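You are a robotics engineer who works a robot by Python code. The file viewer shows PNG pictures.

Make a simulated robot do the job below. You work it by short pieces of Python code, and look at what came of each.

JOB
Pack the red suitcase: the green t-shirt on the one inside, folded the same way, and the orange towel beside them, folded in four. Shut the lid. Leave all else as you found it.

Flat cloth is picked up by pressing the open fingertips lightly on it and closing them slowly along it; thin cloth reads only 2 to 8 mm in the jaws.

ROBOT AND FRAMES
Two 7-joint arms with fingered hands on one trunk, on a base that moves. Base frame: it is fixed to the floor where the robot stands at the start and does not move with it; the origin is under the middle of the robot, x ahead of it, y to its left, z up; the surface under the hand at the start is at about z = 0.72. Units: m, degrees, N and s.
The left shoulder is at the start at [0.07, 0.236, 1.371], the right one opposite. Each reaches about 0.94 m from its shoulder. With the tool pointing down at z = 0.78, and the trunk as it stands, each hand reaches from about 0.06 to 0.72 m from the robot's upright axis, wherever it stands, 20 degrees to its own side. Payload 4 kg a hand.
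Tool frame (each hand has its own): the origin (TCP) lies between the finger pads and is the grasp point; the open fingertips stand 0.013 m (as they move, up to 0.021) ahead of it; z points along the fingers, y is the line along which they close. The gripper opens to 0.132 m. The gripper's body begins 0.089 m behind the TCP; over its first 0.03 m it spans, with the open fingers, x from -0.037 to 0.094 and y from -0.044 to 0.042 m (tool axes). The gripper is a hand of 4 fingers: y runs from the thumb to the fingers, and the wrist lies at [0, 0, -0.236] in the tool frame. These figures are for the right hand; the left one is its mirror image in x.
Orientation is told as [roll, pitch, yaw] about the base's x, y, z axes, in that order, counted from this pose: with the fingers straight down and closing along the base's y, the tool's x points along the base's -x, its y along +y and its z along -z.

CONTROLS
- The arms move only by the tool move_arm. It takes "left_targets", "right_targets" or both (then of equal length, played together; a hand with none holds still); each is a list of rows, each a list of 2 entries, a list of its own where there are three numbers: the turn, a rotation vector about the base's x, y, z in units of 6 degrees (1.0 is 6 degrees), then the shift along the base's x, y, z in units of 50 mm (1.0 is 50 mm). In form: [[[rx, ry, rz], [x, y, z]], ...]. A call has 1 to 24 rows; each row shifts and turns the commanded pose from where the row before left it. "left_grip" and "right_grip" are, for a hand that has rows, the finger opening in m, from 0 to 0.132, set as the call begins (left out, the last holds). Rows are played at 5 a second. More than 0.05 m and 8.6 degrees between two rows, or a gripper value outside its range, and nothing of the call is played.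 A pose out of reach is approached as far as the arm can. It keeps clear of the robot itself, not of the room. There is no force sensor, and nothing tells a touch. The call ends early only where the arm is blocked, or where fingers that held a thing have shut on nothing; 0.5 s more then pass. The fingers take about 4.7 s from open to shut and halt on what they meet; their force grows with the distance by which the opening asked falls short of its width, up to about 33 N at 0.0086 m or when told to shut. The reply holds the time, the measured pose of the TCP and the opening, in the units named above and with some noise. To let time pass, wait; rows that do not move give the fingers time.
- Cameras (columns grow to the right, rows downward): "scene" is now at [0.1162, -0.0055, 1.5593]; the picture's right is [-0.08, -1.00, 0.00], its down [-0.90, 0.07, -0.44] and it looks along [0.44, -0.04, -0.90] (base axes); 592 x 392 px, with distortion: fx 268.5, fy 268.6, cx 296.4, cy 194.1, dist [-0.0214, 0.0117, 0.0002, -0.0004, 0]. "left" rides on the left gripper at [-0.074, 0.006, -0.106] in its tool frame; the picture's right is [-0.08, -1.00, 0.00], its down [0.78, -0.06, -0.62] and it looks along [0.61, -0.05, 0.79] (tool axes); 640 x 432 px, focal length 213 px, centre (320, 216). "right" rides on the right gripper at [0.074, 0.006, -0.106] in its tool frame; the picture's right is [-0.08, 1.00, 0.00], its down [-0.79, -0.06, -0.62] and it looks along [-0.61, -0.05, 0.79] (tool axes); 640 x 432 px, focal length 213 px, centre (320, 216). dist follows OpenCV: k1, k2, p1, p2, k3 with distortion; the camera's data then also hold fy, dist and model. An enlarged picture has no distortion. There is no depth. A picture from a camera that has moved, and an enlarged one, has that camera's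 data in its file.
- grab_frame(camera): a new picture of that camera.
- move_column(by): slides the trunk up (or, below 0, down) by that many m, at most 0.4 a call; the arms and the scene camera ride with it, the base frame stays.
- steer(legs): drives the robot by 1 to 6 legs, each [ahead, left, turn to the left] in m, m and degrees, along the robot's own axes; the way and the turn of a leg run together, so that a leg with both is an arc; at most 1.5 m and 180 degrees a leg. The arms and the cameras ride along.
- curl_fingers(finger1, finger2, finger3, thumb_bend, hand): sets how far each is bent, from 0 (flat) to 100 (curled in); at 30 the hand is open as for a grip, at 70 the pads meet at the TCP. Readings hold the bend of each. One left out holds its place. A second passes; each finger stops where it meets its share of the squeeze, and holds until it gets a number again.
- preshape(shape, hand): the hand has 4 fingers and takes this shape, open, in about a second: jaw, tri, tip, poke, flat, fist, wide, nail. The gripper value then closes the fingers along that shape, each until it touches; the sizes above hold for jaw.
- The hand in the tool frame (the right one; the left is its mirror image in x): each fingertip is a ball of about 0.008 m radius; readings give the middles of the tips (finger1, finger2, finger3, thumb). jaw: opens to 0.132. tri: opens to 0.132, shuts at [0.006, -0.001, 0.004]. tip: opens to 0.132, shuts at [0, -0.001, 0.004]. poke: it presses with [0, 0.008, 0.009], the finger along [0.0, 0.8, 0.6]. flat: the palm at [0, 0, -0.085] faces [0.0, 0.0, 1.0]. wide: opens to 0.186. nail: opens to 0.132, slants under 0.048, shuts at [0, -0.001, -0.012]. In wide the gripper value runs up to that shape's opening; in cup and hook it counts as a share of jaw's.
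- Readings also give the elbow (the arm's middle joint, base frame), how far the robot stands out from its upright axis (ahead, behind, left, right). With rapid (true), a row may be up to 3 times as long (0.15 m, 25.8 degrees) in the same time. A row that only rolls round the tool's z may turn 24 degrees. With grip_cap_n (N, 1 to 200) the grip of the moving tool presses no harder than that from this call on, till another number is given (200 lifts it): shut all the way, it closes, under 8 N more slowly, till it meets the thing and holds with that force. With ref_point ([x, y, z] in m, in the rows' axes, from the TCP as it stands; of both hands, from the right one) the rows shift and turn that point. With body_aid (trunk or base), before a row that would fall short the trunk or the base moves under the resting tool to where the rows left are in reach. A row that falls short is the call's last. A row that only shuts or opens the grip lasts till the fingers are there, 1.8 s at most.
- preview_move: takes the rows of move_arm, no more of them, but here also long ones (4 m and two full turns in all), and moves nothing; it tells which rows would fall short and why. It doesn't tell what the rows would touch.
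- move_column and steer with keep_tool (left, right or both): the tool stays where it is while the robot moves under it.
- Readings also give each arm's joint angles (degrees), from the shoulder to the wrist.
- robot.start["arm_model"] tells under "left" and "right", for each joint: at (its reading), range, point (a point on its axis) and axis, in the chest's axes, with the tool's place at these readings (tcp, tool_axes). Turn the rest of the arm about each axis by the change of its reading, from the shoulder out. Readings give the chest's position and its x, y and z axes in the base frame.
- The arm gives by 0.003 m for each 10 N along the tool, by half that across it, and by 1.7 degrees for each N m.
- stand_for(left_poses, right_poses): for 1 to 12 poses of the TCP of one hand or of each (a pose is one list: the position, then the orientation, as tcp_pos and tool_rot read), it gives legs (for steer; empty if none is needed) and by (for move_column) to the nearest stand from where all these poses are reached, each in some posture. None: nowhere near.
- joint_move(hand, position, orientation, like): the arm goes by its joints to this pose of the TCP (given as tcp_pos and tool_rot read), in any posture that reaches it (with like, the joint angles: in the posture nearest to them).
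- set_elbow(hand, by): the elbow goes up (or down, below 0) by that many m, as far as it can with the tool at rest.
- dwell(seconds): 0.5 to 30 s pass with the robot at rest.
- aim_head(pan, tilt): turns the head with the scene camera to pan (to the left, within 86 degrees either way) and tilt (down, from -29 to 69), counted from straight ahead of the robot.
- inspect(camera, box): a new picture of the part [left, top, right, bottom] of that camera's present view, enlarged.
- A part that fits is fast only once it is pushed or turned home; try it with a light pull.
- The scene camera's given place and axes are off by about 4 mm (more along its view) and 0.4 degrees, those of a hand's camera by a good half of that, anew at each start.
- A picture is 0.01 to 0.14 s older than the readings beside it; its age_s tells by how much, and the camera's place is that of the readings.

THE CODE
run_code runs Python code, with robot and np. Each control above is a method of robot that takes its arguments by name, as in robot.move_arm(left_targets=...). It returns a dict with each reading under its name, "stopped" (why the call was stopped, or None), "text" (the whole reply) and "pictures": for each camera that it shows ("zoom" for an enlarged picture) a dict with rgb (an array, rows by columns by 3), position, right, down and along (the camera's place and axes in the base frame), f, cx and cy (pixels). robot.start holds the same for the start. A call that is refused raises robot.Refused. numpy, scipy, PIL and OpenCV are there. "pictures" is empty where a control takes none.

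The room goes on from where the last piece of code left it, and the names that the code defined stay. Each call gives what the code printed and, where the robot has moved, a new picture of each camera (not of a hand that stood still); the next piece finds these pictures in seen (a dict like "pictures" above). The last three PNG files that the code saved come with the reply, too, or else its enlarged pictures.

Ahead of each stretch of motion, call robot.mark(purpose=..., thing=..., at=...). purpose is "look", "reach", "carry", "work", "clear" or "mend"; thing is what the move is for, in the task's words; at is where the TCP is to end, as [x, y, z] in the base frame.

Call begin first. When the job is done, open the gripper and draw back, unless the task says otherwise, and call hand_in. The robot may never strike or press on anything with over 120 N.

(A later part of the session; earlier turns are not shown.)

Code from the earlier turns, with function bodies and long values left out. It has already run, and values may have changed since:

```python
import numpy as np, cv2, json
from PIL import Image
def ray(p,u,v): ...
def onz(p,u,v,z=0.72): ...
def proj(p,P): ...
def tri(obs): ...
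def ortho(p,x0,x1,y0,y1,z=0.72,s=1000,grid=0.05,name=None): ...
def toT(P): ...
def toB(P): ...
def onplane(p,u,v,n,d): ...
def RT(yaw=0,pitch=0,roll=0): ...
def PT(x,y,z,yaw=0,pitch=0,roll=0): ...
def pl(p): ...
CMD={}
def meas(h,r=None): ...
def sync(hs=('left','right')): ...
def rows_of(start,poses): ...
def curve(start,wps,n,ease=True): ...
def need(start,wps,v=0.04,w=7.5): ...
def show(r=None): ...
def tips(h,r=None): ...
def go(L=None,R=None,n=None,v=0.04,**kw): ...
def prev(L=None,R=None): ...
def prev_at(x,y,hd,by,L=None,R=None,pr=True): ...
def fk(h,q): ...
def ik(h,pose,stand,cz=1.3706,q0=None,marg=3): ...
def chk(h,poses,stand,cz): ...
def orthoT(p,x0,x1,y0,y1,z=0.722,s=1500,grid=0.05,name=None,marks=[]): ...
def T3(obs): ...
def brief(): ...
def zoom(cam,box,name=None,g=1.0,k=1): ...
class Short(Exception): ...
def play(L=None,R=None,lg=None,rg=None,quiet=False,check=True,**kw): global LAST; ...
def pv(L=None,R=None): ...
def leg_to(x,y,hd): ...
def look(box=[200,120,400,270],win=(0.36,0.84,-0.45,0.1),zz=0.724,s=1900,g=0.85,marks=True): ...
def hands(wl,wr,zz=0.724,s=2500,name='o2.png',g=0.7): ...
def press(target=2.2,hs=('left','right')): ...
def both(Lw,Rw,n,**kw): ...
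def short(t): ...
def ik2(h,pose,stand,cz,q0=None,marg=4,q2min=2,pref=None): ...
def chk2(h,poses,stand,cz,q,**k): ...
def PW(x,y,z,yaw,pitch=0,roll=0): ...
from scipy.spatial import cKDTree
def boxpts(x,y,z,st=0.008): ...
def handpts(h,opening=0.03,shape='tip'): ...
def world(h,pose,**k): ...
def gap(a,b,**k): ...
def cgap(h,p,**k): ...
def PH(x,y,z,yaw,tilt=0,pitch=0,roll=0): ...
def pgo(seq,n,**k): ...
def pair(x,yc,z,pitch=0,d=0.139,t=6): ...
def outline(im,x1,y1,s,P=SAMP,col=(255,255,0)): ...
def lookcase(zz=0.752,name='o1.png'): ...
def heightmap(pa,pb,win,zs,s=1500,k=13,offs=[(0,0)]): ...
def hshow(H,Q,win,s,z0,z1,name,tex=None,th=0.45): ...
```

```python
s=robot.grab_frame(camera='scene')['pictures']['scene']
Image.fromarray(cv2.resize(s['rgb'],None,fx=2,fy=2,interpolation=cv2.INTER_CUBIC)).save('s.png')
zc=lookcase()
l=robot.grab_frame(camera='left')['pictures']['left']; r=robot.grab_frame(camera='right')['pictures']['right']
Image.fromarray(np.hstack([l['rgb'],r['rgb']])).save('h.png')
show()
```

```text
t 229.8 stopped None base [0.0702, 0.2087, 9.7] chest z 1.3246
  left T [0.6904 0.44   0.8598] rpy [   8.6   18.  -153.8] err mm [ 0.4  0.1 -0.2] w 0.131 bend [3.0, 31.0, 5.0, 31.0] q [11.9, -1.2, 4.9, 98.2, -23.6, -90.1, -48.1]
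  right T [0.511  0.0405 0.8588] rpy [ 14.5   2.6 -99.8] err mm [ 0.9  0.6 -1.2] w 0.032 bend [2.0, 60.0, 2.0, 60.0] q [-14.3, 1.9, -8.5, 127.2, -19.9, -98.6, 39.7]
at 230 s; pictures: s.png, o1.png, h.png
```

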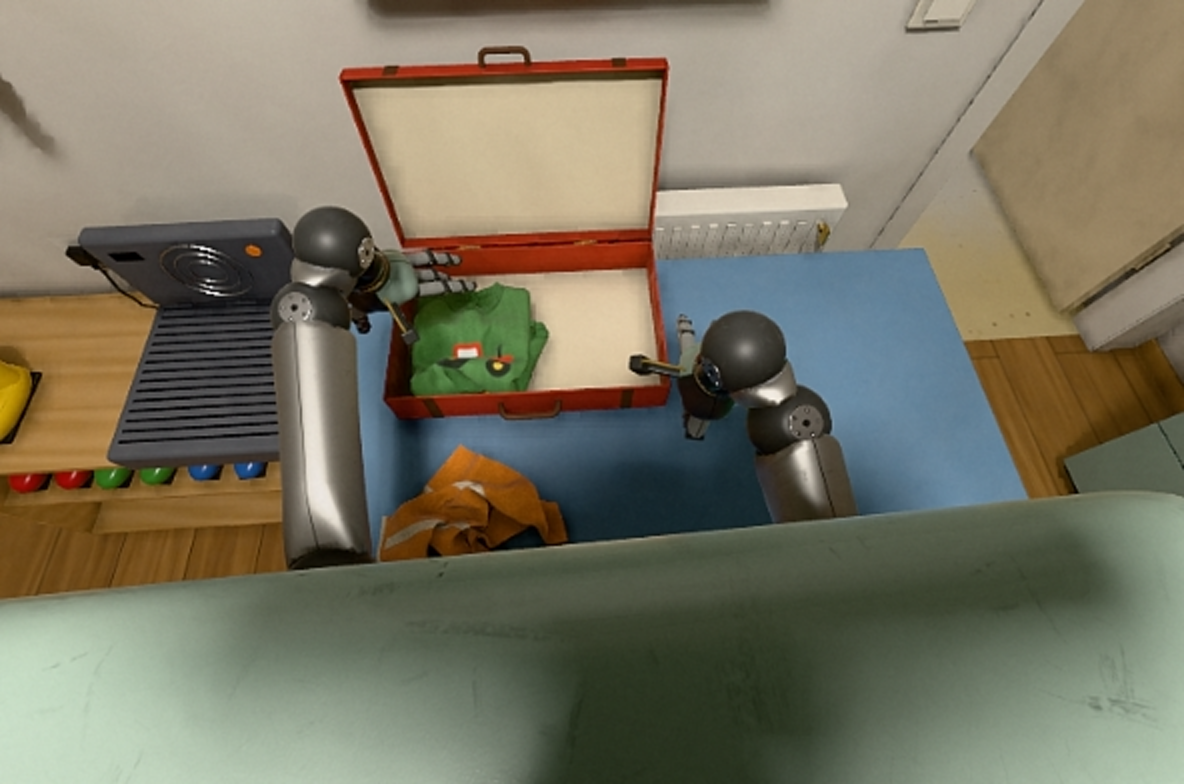

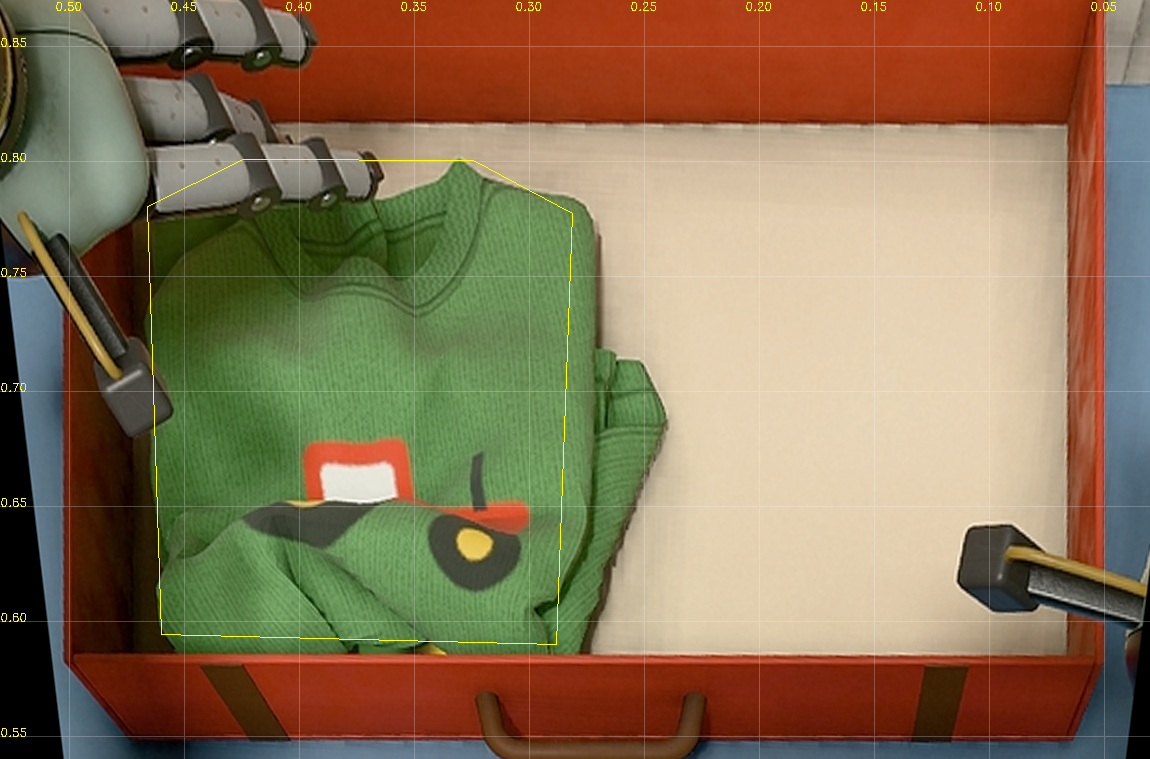

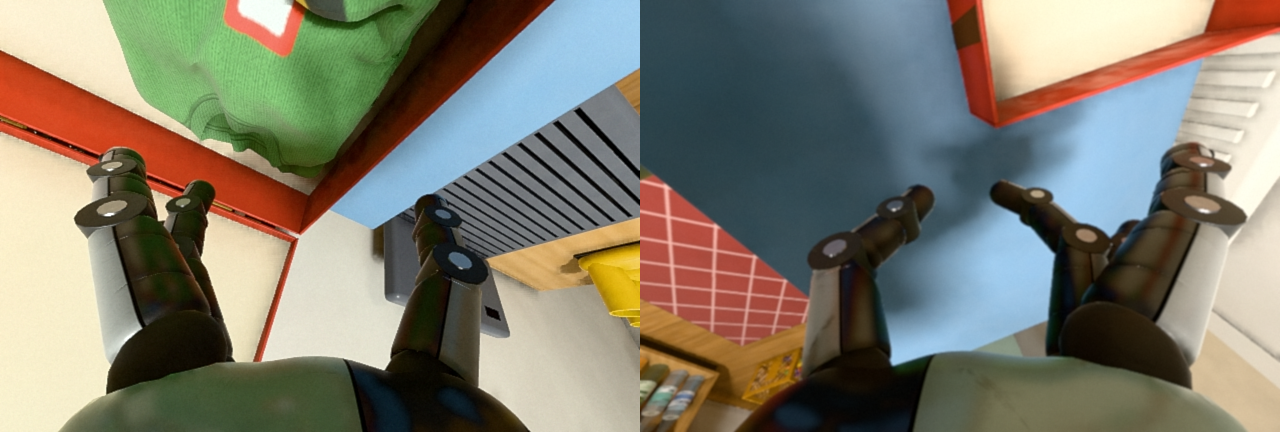

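```python
for (xl,yl,xr,yr,pit) in [(0.742,0.42,0.748,0.29,-20),(0.745,0.425,0.762,0.295,-20),(0.748,0.425,0.765,0.297,-20),(0.748,0.425,0.765,0.297,-25),(0.748,0.425,0.765,0.297,-15)]:
    for tl,tr in [(-3,5),(0,8)]:
        a=PH(xl,yl,0.764,-143,tl,pit,1.5); b=PH(xr,yr,0.762,-143,tr,pit,1.5)
        print(xl,yl,xr,yr,pit,tl,tr,'gap %.3f'%gap(a,b,opening=0.036,shape='tip'),'cL %.3f cR %.3f'%(cgap('left',a,opening=0.036,shape='tip'),cgap('right',b,opening=0.036,shape='tip')))
```

```text
0.742 0.42 0.748 0.29 -20 -3 5 gap 0.018 cL 0.008 cR 0.011
0.742 0.42 0.748 0.29 -20 0 8 gap 0.019 cL 0.009 cR 0.012
0.745 0.425 0.762 0.295 -20 -3 5 gap 0.011 cL 0.003 cR 0.003
0.745 0.425 0.762 0.295 -20 0 8 gap 0.013 cL 0.004 cR 0.004
0.748 0.425 0.765 0.297 -20 -3 5 gap 0.009 cL 0.003 cR 0.002
0.748 0.425 0.765 0.297 -20 0 8 gap 0.011 cL 0.004 cR 0.003
0.748 0.425 0.765 0.297 -25 -3 5 gap 0.009 cL 0.003 cR 0.006
0.748 0.425 0.765 0.297 -25 0 8 gap 0.010 cL 0.004 cR 0.008
0.748 0.425 0.765 0.297 -15 -3 5 gap 0.009 cL 0.004 cR 0.001
0.748 0.425 0.765 0.297 -15 0 8 gap 0.012 cL 0.005 cR 0.001
at 230 s; pictures: none, as the robot has not moved
```

```python
aL=PH(0.742,0.42,0.764,-143,-2,-25,1.5); aR=PH(0.757,0.292,0.762,-143,6,-25,1.5)
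print(gap(aL,aR,opening=0.036,shape='tip'),cgap('left',aL,opening=0.036,shape='tip'),cgap('right',aR,opening=0.036,shape='tip'))
hL=PH(0.734,0.42,0.795,-143,-2,-25,1.5); hR=PH(0.749,0.29,0.795,-143,6,-25,1.5)
n=18
Lp=curve(CMD['left'],[PH(0.71,0.43,0.85,-148,-1,-23,1),hL],n); Rp=curve(CMD['right'],[PH(0.66,0.19,0.86,-125,4,-21,1),PH(0.725,0.27,0.83,-140,6,-24,1.5),hR],n)
for i in range(0,n,2):
    op=max(0.036,0.132-0.028*0.2*(i-1))
    g=cKDTree(world('left',Lp[i],opening=min(op,0.132),shape='tip')).query(world('right',Rp[i],opening=0.036,shape='tip'))[0].min()
    print(i,round(op,3),round(g,3),round(cgap('left',Lp[i],opening=min(op,0.132),shape='tip'),3),round(cgap('right',Rp[i],opening=0.036,shape='tip'),3))
print(pv(Lp+[aL],Rp+[aR]))
```

```text
0.010246942509474307 0.00814405020339212 0.011007390823249238
0 0.138 0.246 0.045 0.063
2 0.126 0.219 0.042 0.058
4 0.115 0.183 0.037 0.047
6 0.104 0.146 0.032 0.049
8 0.093 0.117 0.026 0.062
10 0.082 0.089 0.02 0.084
12 0.07 0.067 0.012 0.071
14 0.059 0.041 0.007 0.051
16 0.048 0.021 0.009 0.034
every row is in reach
at 230 s; pictures: scene
```

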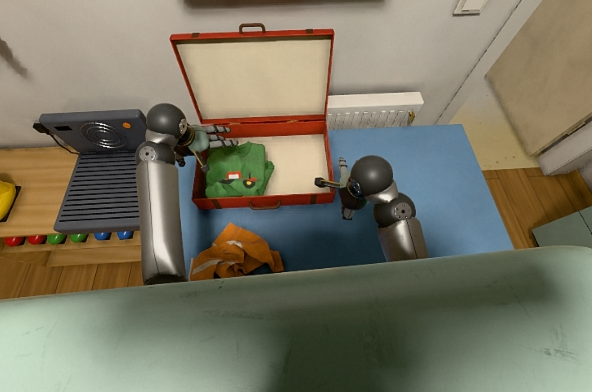

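```python
robot.mark(purpose='mend',thing='green t-shirt',at=[float(v) for v in aR[0]])
hL=PH(0.732,0.418,0.803,-143,-2,-25,1.5); hR=PH(0.747,0.288,0.80,-143,6,-25,1.5)
Lp=curve(CMD['left'],[PH(0.71,0.427,0.85,-148,-1,-23,1),hL],n); Rp=curve(CMD['right'],[PH(0.66,0.19,0.86,-125,4,-21,1),PH(0.725,0.27,0.83,-140,6,-24,1.5),hR],n)
play(Lp,Rp,lg=0.038,rg=0.038)
hands((0.74,0.41),(0.75,0.30),zz=0.755)
print(tips('left').round(3),tips('right').round(3))
```

```text
t 234.1 stopped None base [0.0702, 0.2087, 9.7] chest z 1.3247
  left T [0.7325 0.4181 0.8029] rpy [  16.8   18.  -140.9] err mm [ 0.5  0.1 -0.1] w 0.0378 bend [1.0, 58.0, 1.0, 58.0] q [13.7, 1.5, -1.6, 85.5, -14.5, -74.1, -38.7]
  right T [0.7476 0.2891 0.7986] rpy [  17.9   25.4 -138.1] err mm [ 0.4  1.2 -1.4] w 0.0374 bend [2.0, 58.0, 2.0, 59.0] q [30.9, -6.3, -48.8, 62.5, 7.3, -65.8, 96.5]
[[0.766 0.322 0.835]
 [0.749 0.397 0.807]
 [0.8   0.35  0.849]
 [0.718 0.441 0.79 ]] [[0.811 0.221 0.849]
 [0.765 0.268 0.802]
 [0.782 0.194 0.825]
 [0.734 0.312 0.788]]
at 234 s; pictures: scene, right, left, o2.png
```

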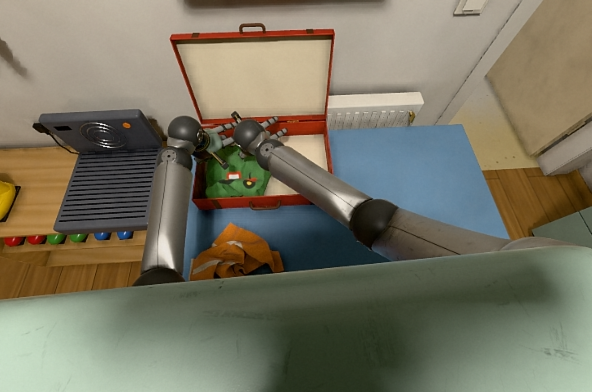

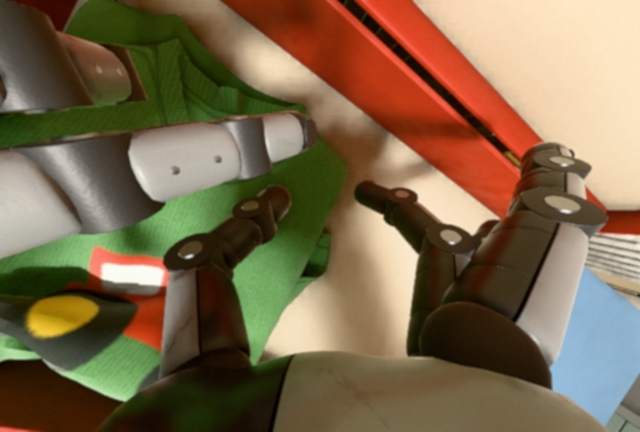

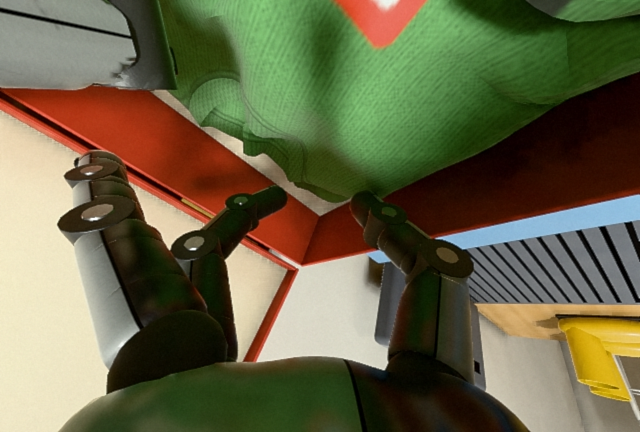

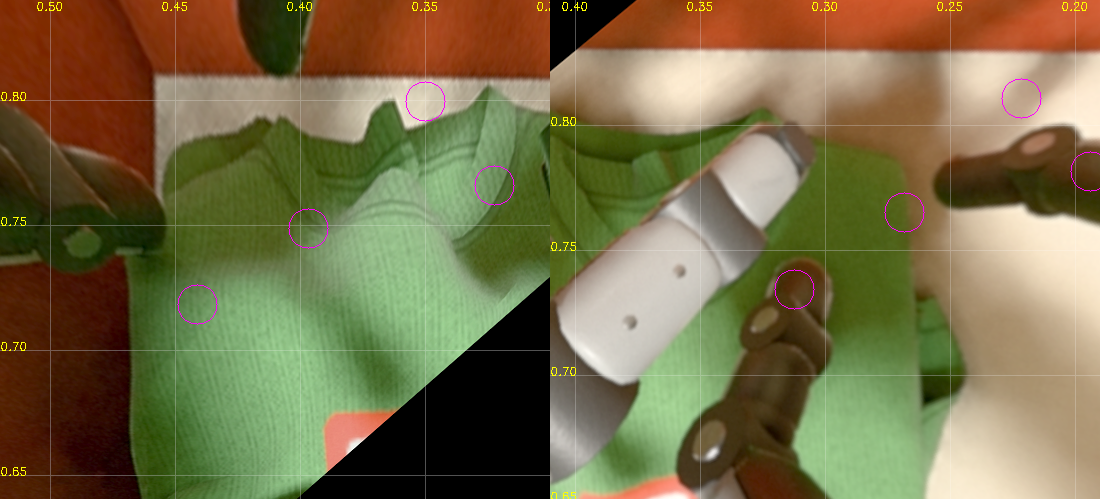

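```python
res=[]
for yl in (-135,-143,-150,-158):
  for tl in (10,18,26):
    a=PH(0.744,0.42,0.764,yl,tl,0,3); ca=cgap('left',a,opening=0.036,shape='tip')
    A=cKDTree(world('left',a,opening=0.036,shape='tip'))
    for yr in (-135,-143,-150,-158,-166):
      for tr in (15,22,30):
        b=PH(0.757,0.296,0.762,yr,tr,0,3); cb=cgap('right',b,opening=0.036,shape='tip')
        g=A.query(world('right',b,opening=0.036,shape='tip'))[0].min()
        res.append((round(min(ca,cb,g),4),yl,tl,yr,tr,round(ca,3),round(cb,3),round(g,3)))
res.sort(reverse=True)
for r_ in res[:14]: print(r_)
```

```text
(np.float64(0.0082), -150, 10, -158, 30, np.float64(0.008), np.float64(0.018), np.float64(0.011))
(np.float64(0.0082), -150, 10, -158, 22, np.float64(0.008), np.float64(0.015), np.float64(0.009))
(np.float64(0.0076), -150, 10, -166, 30, np.float64(0.008), np.float64(0.031), np.float64(0.008))
(np.float64(0.0066), -143, 18, -158, 30, np.float64(0.007), np.float64(0.018), np.float64(0.013))
(np.float64(0.0066), -143, 18, -158, 22, np.float64(0.007), np.float64(0.015), np.float64(0.007))
(np.float64(0.0066), -143, 18, -166, 30, np.float64(0.007), np.float64(0.031), np.float64(0.007))
(np.float64(0.0063), -150, 18, -158, 30, np.float64(0.01), np.float64(0.018), np.float64(0.006))
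(np.float64(0.0062), -143, 26, -150, 30, np.float64(0.01), np.float64(0.006), np.float64(0.011))
(np.float64(0.0062), -143, 18, -150, 30, np.float64(0.007), np.float64(0.006), np.float64(0.018))
(np.float64(0.0062), -150, 18, -150, 30, np.float64(0.01), np.float64(0.006), np.float64(0.01))
(np.float64(0.0062), -150, 10, -150, 30, np.float64(0.008), np.float64(0.006), np.float64(0.014))
(np.float64(0.0042), -143, 26, -158, 30, np.float64(0.01), np.float64(0.018), np.float64(0.004))
(np.float64(0.0042), -150, 26, -150, 30, np.float64(0.012), np.float64(0.006), np.float64(0.004))
(np.float64(0.0035), -143, 10, -150, 30, np.float64(0.003), np.float64(0.006), np.float64(0.023))
at 234 s; pictures: none, as the robot has not moved
```

```python
aL=PH(0.744,0.42,0.7655,-147,14,0,3); aR=PH(0.757,0.295,0.7645,-154,28,0,2.5)
print(gap(aL,aR,opening=0.038,shape='tip'),cgap('left',aL,opening=0.038,shape='tip'),cgap('right',aR,opening=0.038,shape='tip'))
mL=PH(0.74,0.419,0.783,-146,15,0,5); mR=PH(0.753,0.292,0.782,-151,27.5,0,5)
print(gap(mL,mR,opening=0.038,shape='tip'),cgap('left',mL,opening=0.038,shape='tip'),cgap('right',mR,opening=0.038,shape='tip'))
print(pv([mL,aL],[mR,aR]))
both([mL,aL],[mR,aR],6); brief()
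hands((0.74,0.41),(0.75,0.30),zz=0.755)
print(tips('left').round(3),tips('right').round(3))
```

```text
0.01468375446635838 0.010324152475738995 0.010463418024382047
0.01794789800909849 0.012922374065619512 0.018353100804752963
every row is in reach
t 235.8 stopped None base [0.0701, 0.2087, 9.7] chest z 1.3252
  left T [0.744  0.4198 0.7687] rpy [   2.6   14.2 -147.2] err mm [ 0.  -0.2  3.2] w 0.0383 bend [1.0, 58.0, 1.0, 58.0] q [24.7, 4.7, -13.0, 68.2, -10.5, -78.8, -37.6]
  right T [0.7566 0.2965 0.7655] rpy [   2.6   28.  -153.8] err mm [-0.6  1.5  1. ] w 0.0374 bend [2.0, 58.0, 2.0, 59.0] q [29.9, -10.8, -35.4, 53.3, -0.2, -56.8, 104.2]
235.8  | l cmd z 0.7655 dz 3.2 tipz [-12.3   3.9 -11.8   3. ] tipy [103.3  26.9 103.1 -28.6] w 0.0383 | r cmd z 0.7645 dz 1.0 tipz [-13.9   4.9  -9.5   3.2] tipy [101.7  27.  101.4 -27.9] w 0.0374
[[0.777 0.319 0.78 ]
 [0.759 0.398 0.766]
 [0.815 0.343 0.79 ]
 [0.73  0.444 0.765]] [[0.811 0.211 0.793]
 [0.771 0.273 0.763]
 [0.777 0.194 0.767]
 [0.746 0.322 0.761]]
at 236 s; pictures: scene, right, left, o2.png
```

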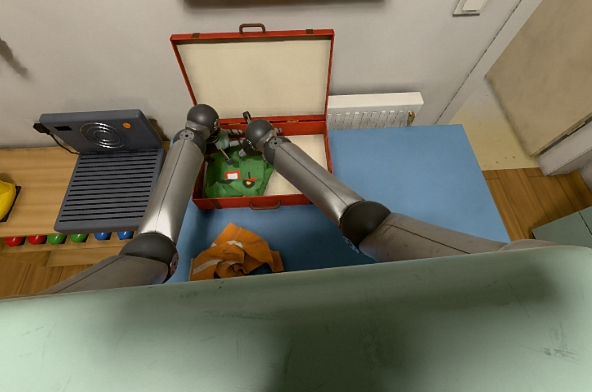

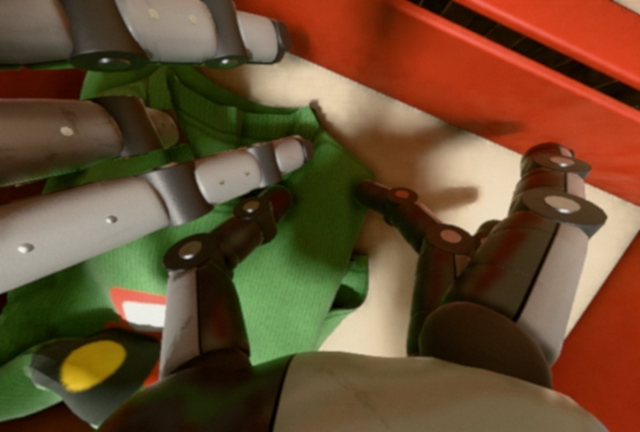

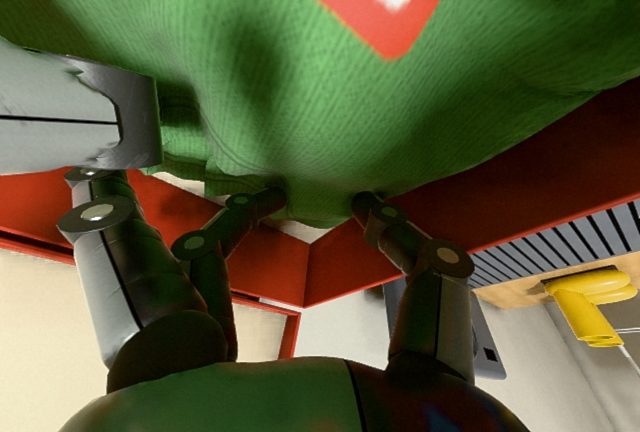

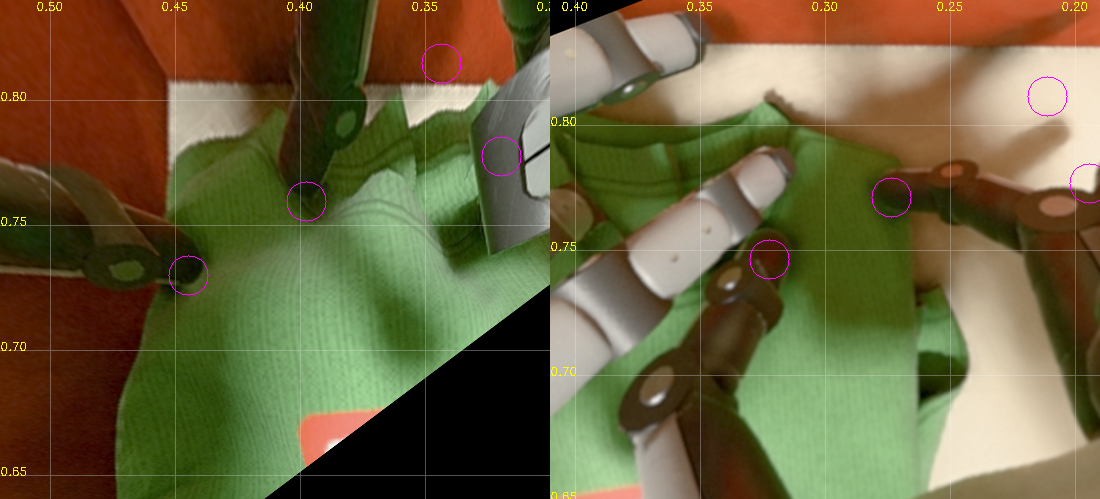

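```python
press(2.4,hs=('right',))
play([CMD['left']]*9,[CMD['right']]*9,lg=0.0,rg=0.0,grip_cap_n=13); brief()
l=robot.grab_frame(camera='left')['pictures']['left']; r=robot.grab_frame(camera='right')['pictures']['right']
```

```text
236.4  | l cmd z 0.7655 dz 3.2 tipz [-12.3   3.9 -11.8   3. ] tipy [103.3  26.9 103.1 -28.6] w 0.0383 | r cmd z 0.7626 dz 2.5 tipz [-13.9   4.9  -9.5   3.2] tipy [101.7  27.  101.4 -27.9] w 0.0373
t 240.6 stopped None base [0.0702, 0.2087, 9.7] chest z 1.3251
  left T [0.7445 0.4204 0.7675] rpy [   2.8   14.3 -147.3] err mm [0.4 0.5 2. ] w 0.0061 bend [26.0, 77.0, 27.0, 62.0] q [24.6, 4.7, -12.8, 68.2, -10.6, -78.5, -37.7]
  right T [0.758  0.2977 0.7641] rpy [   2.4   28.2 -153.9] err mm [0.6 2.8 1.5] w 0.0115 bend [26.0, 75.0, 27.0, 61.0] q [30.0, -11.0, -35.1, 52.8, -0.3, -56.2, 104.2]
240.6  | l cmd z 0.7655 dz 2.0 tipz [ 4.2 -0.3  3.3  1.2] tipy [ 78.4  -8.2  77.8 -21.1] w 0.0061 | r cmd z 0.7626 dz 1.5 tipz [4.8 1.3 3.8 2. ] tipy [ 78.4  -3.6  78.1 -21.5] w 0.0115
at 242 s; pictures: scene, right, left
```

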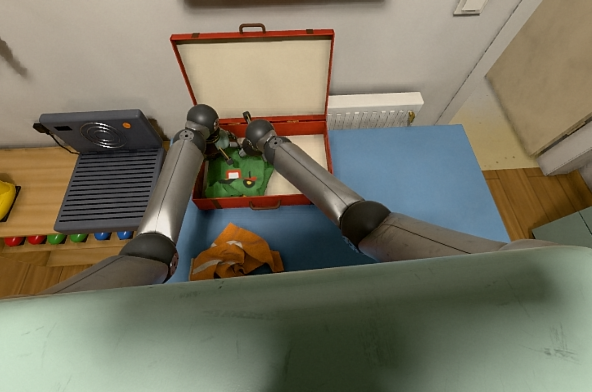

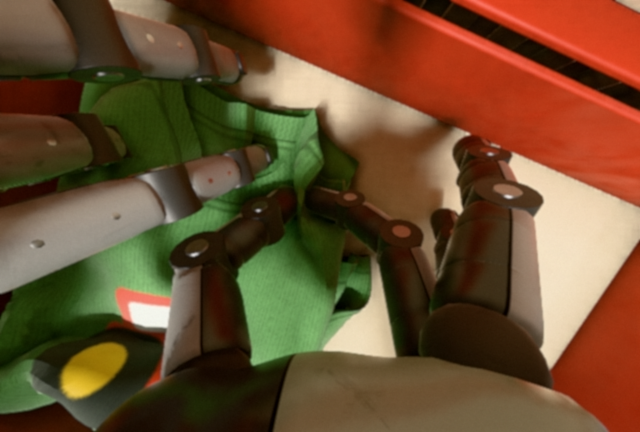

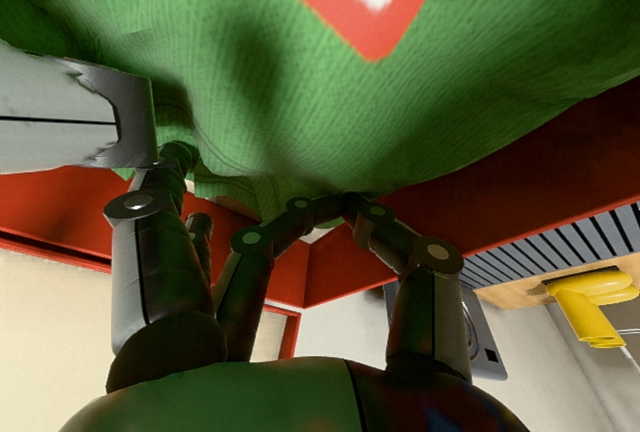

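```python
u1=(PH(0.738,0.42,0.80,-146,12,-3,3),PH(0.748,0.292,0.80,-151,25,-3,2.5))
u2=(PH(0.715,0.425,0.88,-143,-2,-35,0),PH(0.72,0.287,0.88,-143,8,-35,0))
for u in (u1,u2): print(gap(*u,opening=0.01,shape='tip'),cgap('left',u[0],opening=0.01,shape='tip'),cgap('right',u[1],opening=0.01,shape='tip'))
pgo([u1,u2],9)
lookcase()
```

```text
0.016844140897677193 0.02714238768436579 0.02821292189465507
0.02889031465850221 0.07958858169783806 0.0807018253240328
['stopped in row 9 (left hand): the held thing left the tool; the commanded pose is now the measured one'] stopped in row 9 (left hand): the held thing left the tool; the commanded pose is now the measured one
t 244.1 stopped stopped in row 9 (left hand): the held thing left the tool; the commanded pose is now the measured one base [0.0702, 0.2087, 9.7] chest z 1.3252
  left T [0.7163 0.424  0.8751] rpy [  21.5   24.7 -138.9] err mm [ 1.4 -0.8 -4.9] w 0.0 bend [0.0, 71.0, 1.0, 70.0] q [7.9, 1.4, -1.1, 101.9, -12.5, -77.1, -40.9]
  right T [0.7217 0.2878 0.8745] rpy [  24.    34.2 -134.4] err mm [ 1.6  1.  -5.5] w 0.0086 bend [26.0, 75.0, 27.0, 62.0] q [31.8, 4.7, -62.0, 84.2, 13.5, -72.0, 103.7]
Traceback (most recent call last):
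  File "code103", line 4, in <module>
    pgo([u1,u2],9)
    ~~~^^^^^^^^^^^
  File "code71", line 3, in pgo
    def pgo(seq,n,**k): return both([s[0] for s in seq],[s[1] for s in seq],n,**k)
                               ~~~~^^^^^^^^^^^^^^^^^^^^^^^^^^^^^^^^^^^^^^^^^^^^^^^
  File "code45", line 8, in both
    return play(cv(CMD['left'],Lw) if Lw else None,cv(CMD['right'],Rw) if Rw else None,**kw)
  File "code22", line 29, in play
    sync([h for h,x in (('left',L),('right',R)) if x]); raise Short('stopped')
                                                        ^^^^^^^^^^^^^^^^^^^^^^
Short: stopped
at 244 s; pictures: scene, right, left
```

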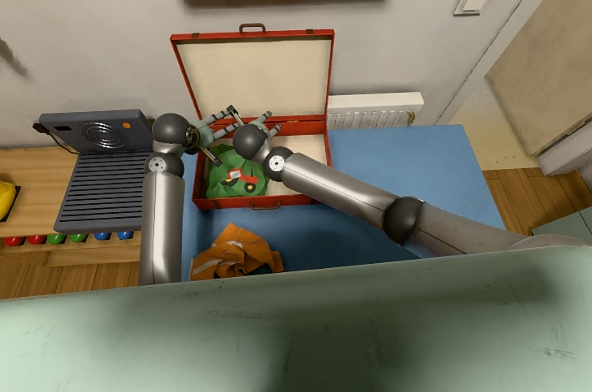

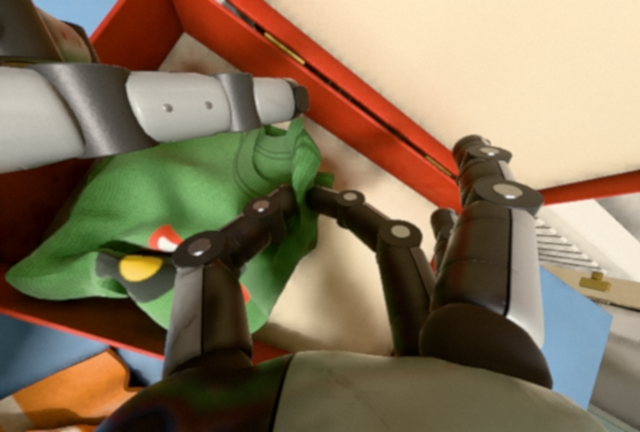

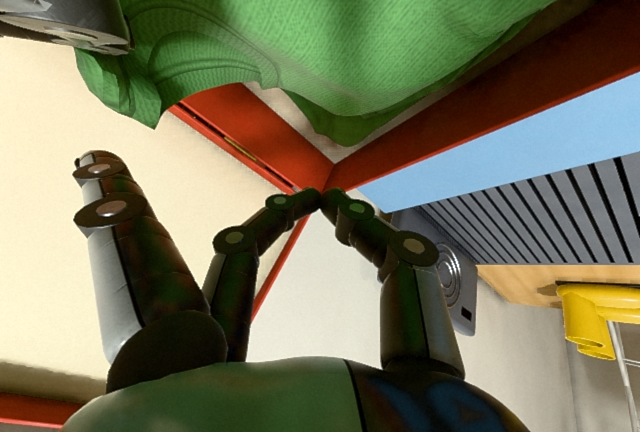

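```python
zs=zoom('scene',[190,115,290,210],'z1.png',g=0.8)
l=robot.grab_frame(camera='left')['pictures']['left']; r=robot.grab_frame(camera='right')['pictures']['right']
zl=zoom('left',[60,0,600,240],'z2.png',g=0.7)
zr=zoom('right',[0,80,360,350],'z3.png',g=0.8)
print(zs['rgb'].shape,zl['rgb'].shape,zr['rgb'].shape)
```

```text
(393, 592, 3) (432, 640, 3) (432, 640, 3)
at 245 s; pictures: z1.png, z2.png, z3.png
```

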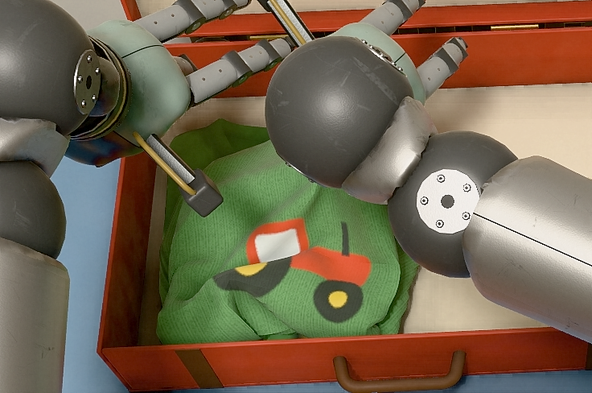

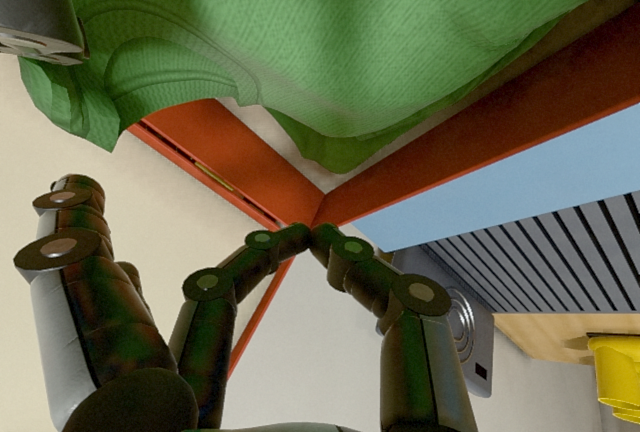

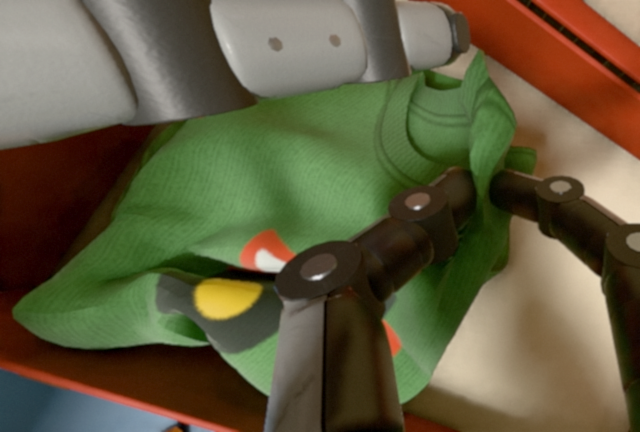

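```python
print(T3([(zs,222,120),(zl,345,172)]))
print(T3([(zr,400,80),(zl,245,100)]))
win=(0.60,0.83,0.27,0.48)
H,Q,res=heightmap(zs,l,win,np.arange(0.745,0.87,0.003),s=1500,k=13,offs=[(0,0),(0.003,0),(-0.003,0),(0,0.003),(0,-0.003)])
print(res); hshow(H,Q,win,1500,0.745,0.87,'hm.png',th=0.35)
a=orthoT(zs,*win,z=0.76,s=2500); b=orthoT(l,*win,z=0.76,s=2500)
Image.fromarray((255*(np.hstack([a,b])/255)**0.75).astype(np.uint8)).save('o1.png')
```

```text
(array([0.6923, 0.398 , 0.8651]), array([0.0171, 0.0171]))
(array([0.7674, 0.3576, 0.783 ]), array([0.003, 0.003]))
[((0, 0), 0.266), ((0.003, 0), 0.247), ((-0.003, 0), 0.276), ((0, 0.003), 0.292), ((0, -0.003), 0.271)]
at 245 s; pictures: hm.png, o1.png
```

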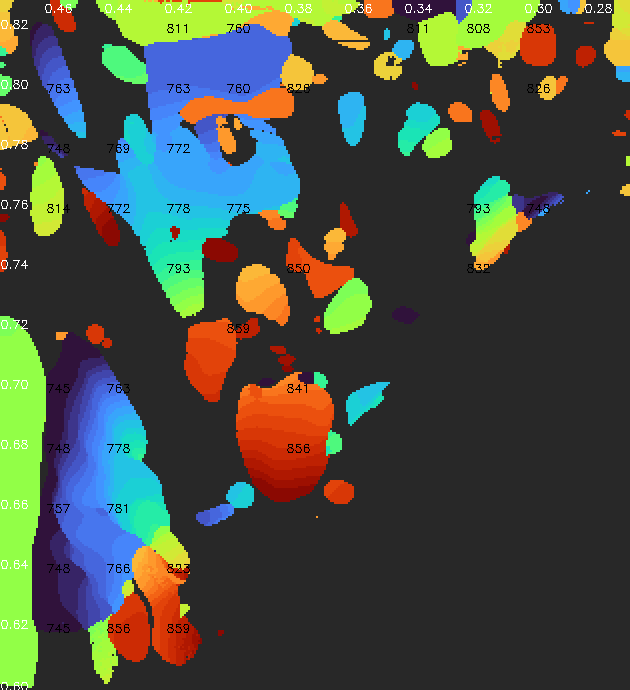

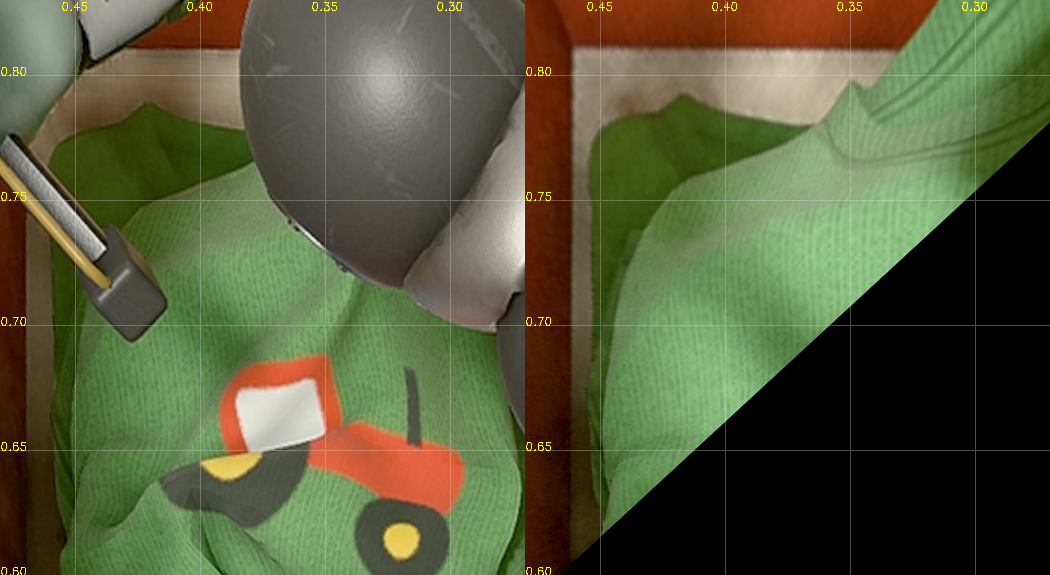

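```python
bR=PH(0.735,0.232,0.80,-150,22,0,4); hL=PH(0.718,0.408,0.815,-150,14,0,3)
aL=PH(0.722,0.41,0.764,-150,14,0,3)
for p in (hL,aL): print(cKDTree(world('left',p,opening=0.052,shape='tip')).query(world('right',bR,opening=0.01,shape='tip'))[0].min(),cgap('left',p,opening=0.052,shape='tip'),cgap('right',bR,opening=0.01,shape='tip'))
robot.mark(purpose='mend',thing='green t-shirt',at=[float(v) for v in aL[0]])
both([PH(0.716,0.42,0.855,-144,19,0,12),hL],[PH(0.727,0.255,0.845,-142,28,0,14),bR],10,lg=0.052)
hands((0.73,0.39),None,zz=0.765)
print(tips('left').round(3))
```

```text
0.03720759670174467 0.029919829541574457 0.03724299574732287
0.04294548443283103 0.013970849543085194 0.03724299574732287
t 247.8 stopped None base [0.0702, 0.2087, 9.7] chest z 1.325
  left T [0.7188 0.4087 0.8146] rpy [   3.1   14.1 -149.8] err mm [ 0.7  0.8 -0.4] w 0.0517 bend [2.0, 54.0, 2.0, 54.0] q [19.6, 3.5, -10.0, 82.5, -12.4, -87.9, -40.2]
  right T [0.7357 0.2318 0.8006] rpy [   4.2   22.1 -150.1] err mm [ 0.7 -0.1  0.6] w 0.0086 bend [26.0, 75.0, 27.0, 62.0] q [23.6, -6.2, -28.0, 71.3, -3.9, -72.8, 95.6]
[[0.746 0.308 0.824]
 [0.737 0.38  0.81 ]
 [0.785 0.33  0.838]
 [0.703 0.441 0.809]]
at 248 s; pictures: scene, right, left, o2.png
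```

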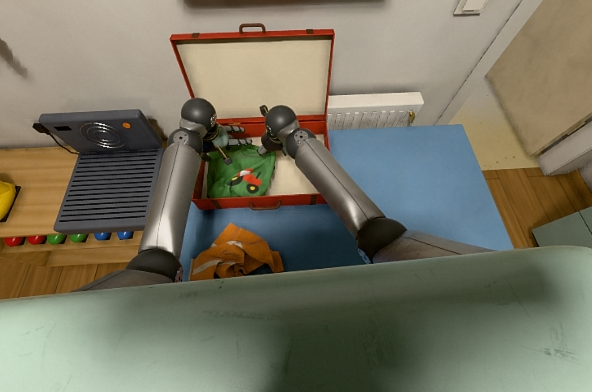

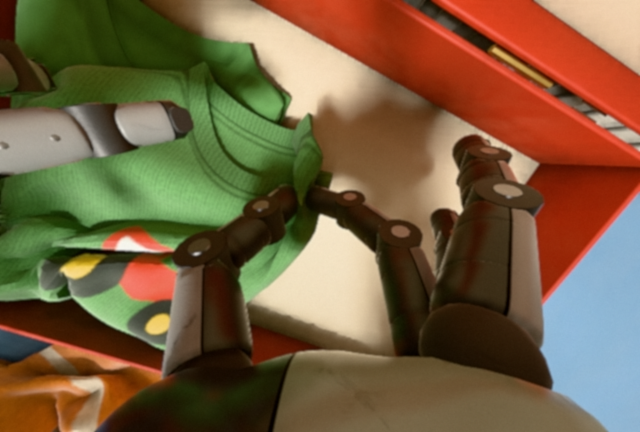

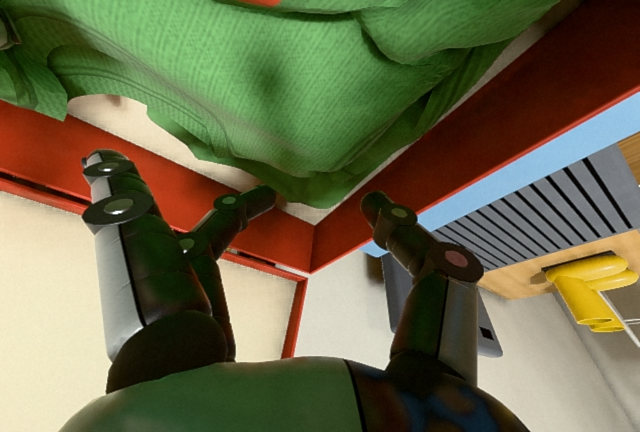

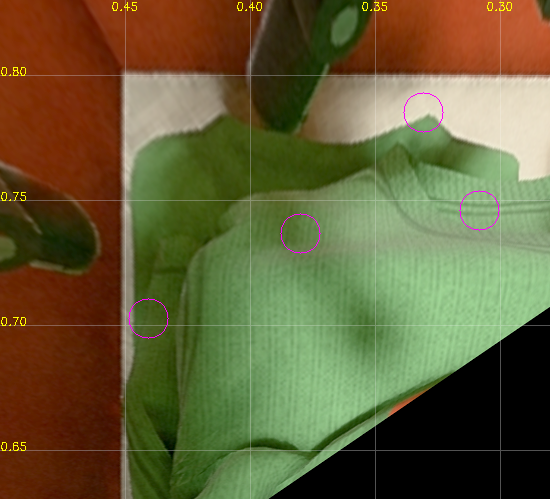

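```python
zl=zoom('left',[220,20,520,222],'z2.png',g=0.6,k=1.6)
zr=zoom('right',[0,0,330,222],'z3.png',g=0.7,k=1.6)
zs=zoom('scene',[195,130,285,205],'z1.png',g=0.75,k=1.6)
```

```text
at 248 s; pictures: z2.png, z3.png, z1.png
```

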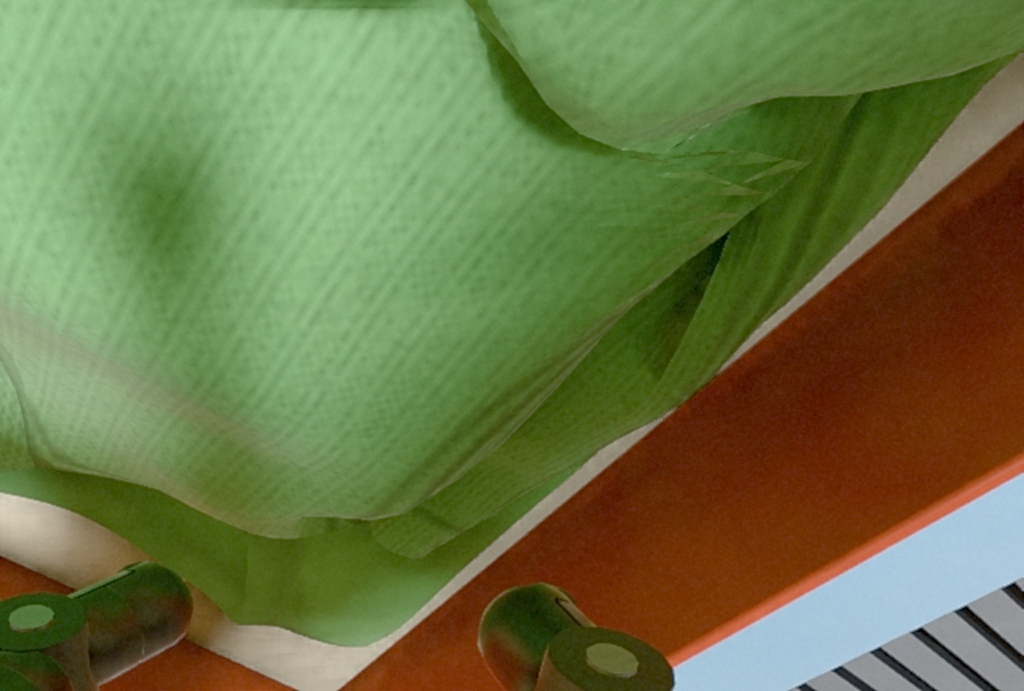

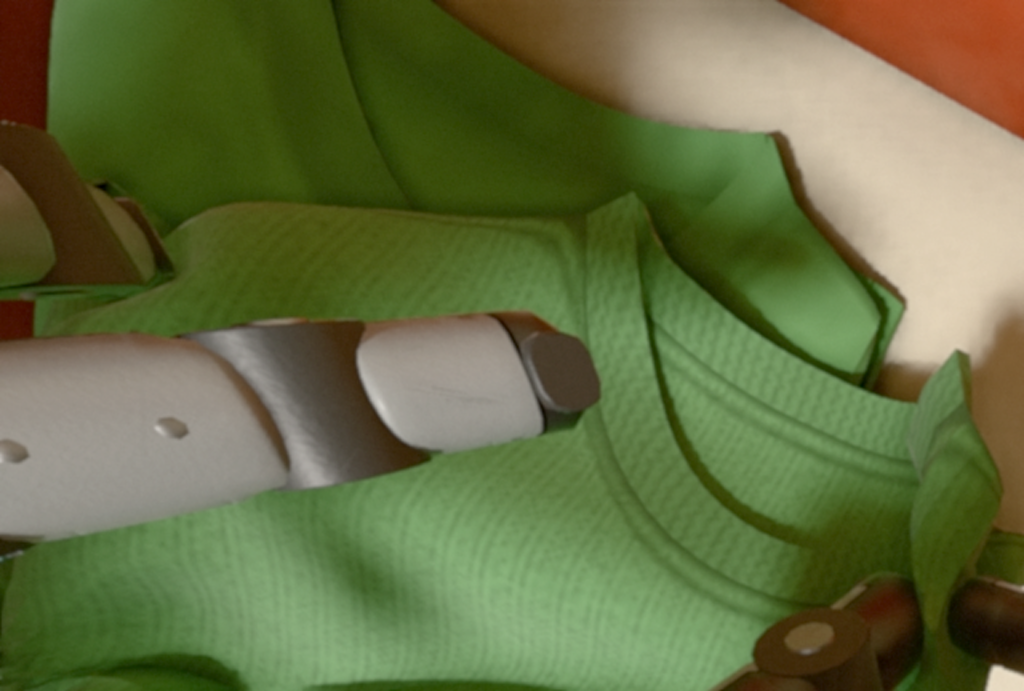

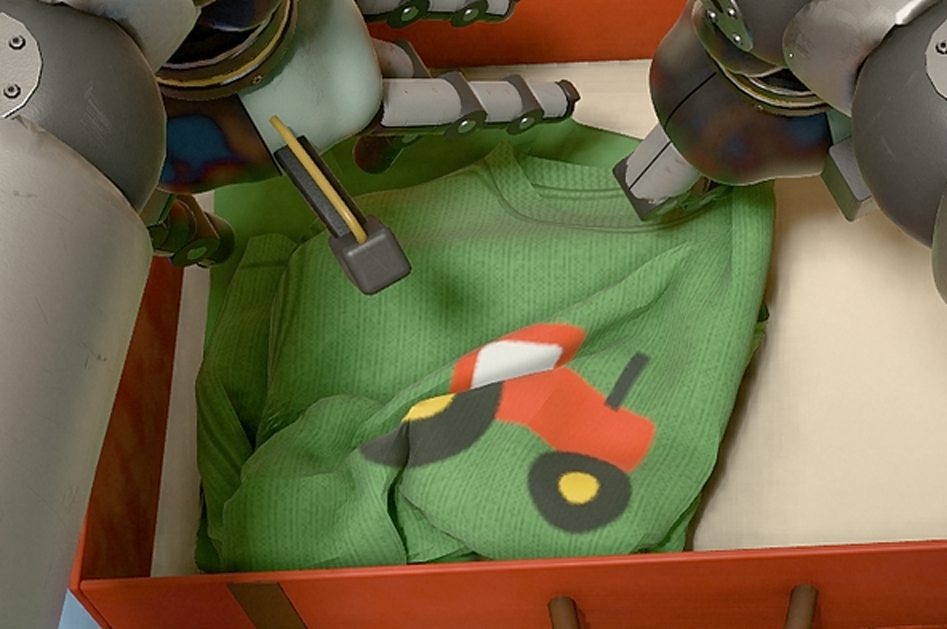

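```python
k=1.6
print('hem corner',T3([(zs,257/k,237/k),(zl,415/k,557/k)]))
print('hem seam L',T3([(zs,240/k,268/k),(zl,462/k,530/k)]))
print('neck pt',T3([(zs,505/k,143/k),(zr,632/k,193/k)]))
l=robot.grab_frame(camera='left')['pictures']['left']
win=(0.62,0.80,0.33,0.48)
H,Q,res=heightmap(zs,l,win,np.arange(0.74,0.82,0.002),s=2000,k=15,offs=[(0,0),(0,0.002),(0,0.004),(-0.002,0.002),(0.002,0.002),(0,-0.002)])
print(res); hshow(H,Q,win,2000,0.74,0.82,'hm.png',th=0.3)
ims=[orthoT(p,*win,z=0.757,s=3500,grid=0.02,marks=tips('left')) for p in (zs,zl)]
Image.fromarray((255*(np.hstack(ims)/255)**0.65).astype(np.uint8)).save('o1.png')
```

```text
hem corner (array([0.7435, 0.4459, 0.7465]), array([0.0036, 0.0036]))
hem seam L (array([0.7379, 0.4573, 0.7322]), array([0.0032, 0.0032]))
neck pt (array([0.7888, 0.3492, 0.7356]), array([0.0005, 0.0005]))
[((0, 0), 0.359), ((0, 0.002), 0.357), ((0, 0.004), 0.344), ((-0.002, 0.002), 0.354), ((0.002, 0.002), 0.344), ((0, -0.002), 0.353)]
at 248 s; pictures: hm.png, o1.png
```

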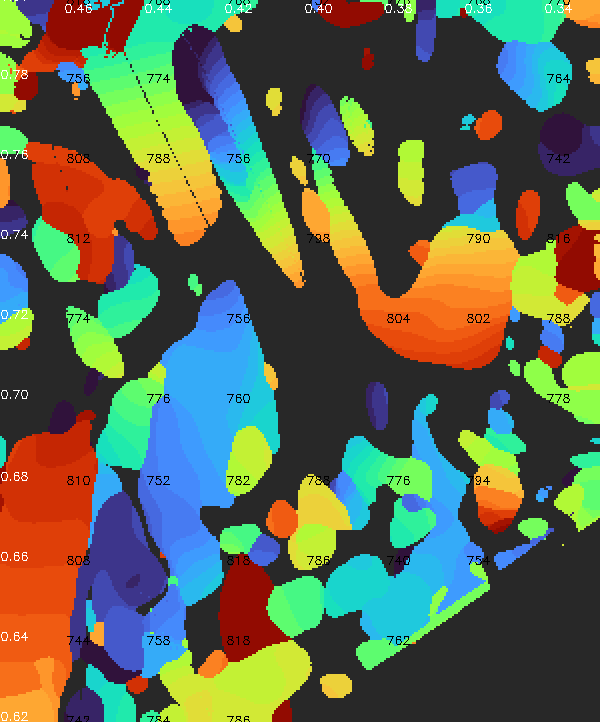

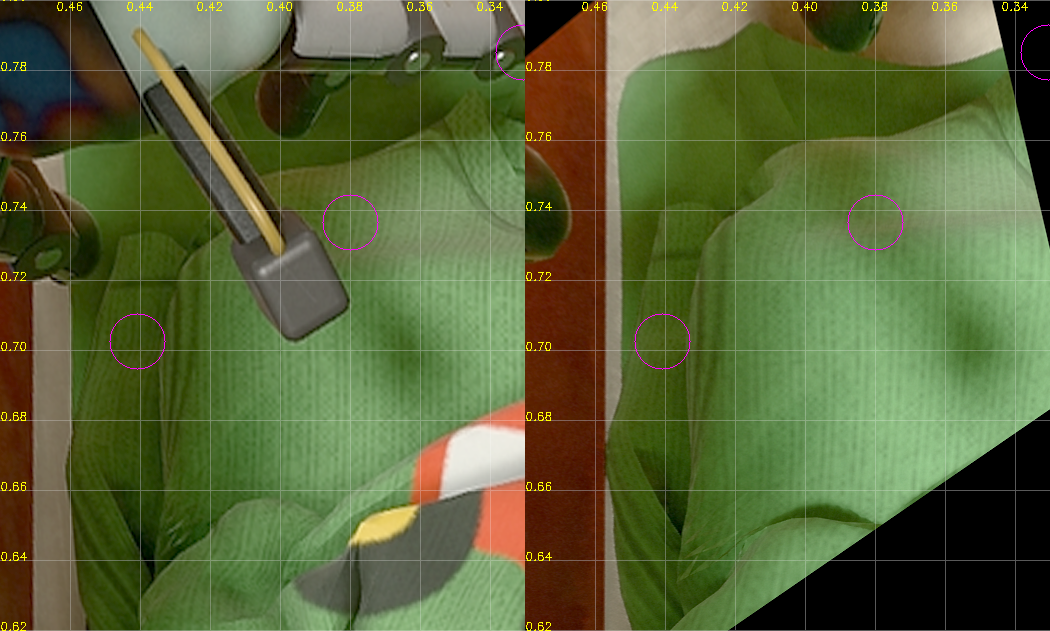

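```python
for yw in (-150,-160,-168):
  for yc in (0.415,0.419):
    for ro in (3,6):
        a=PH(0.722,yc,0.764,yw,12,0,ro)
        print(yw,yc,ro,round(cgap('left',a,opening=0.052,shape='tip'),4),round(cKDTree(world('left',a,opening=0.052,shape='tip')).query(world('right',CMD['right'],opening=0.01,shape='tip'))[0].min(),3),pv([a]))
```

```text
-150 0.415 3 0.0084 0.048 every row is in reach
-150 0.415 6 0.0068 0.047 every row is in reach
-150 0.419 3 0.0044 0.052 every row is in reach
-150 0.419 6 0.0029 0.051 every row is in reach
-160 0.415 3 0.0036 0.042 every row is in reach
-160 0.415 6 0.0025 0.04 every row is in reach
-160 0.419 3 0.0016 0.046 every row is in reach
-160 0.419 6 0.0011 0.044 every row is in reach
-168 0.415 3 0.0015 0.04 every row is in reach
-168 0.415 6 0.0007 0.039 every row is in reach
-168 0.419 3 0.0005 0.043 every row is in reach
-168 0.419 6 0.0007 0.042 every row is in reach
at 248 s; pictures: scene
```

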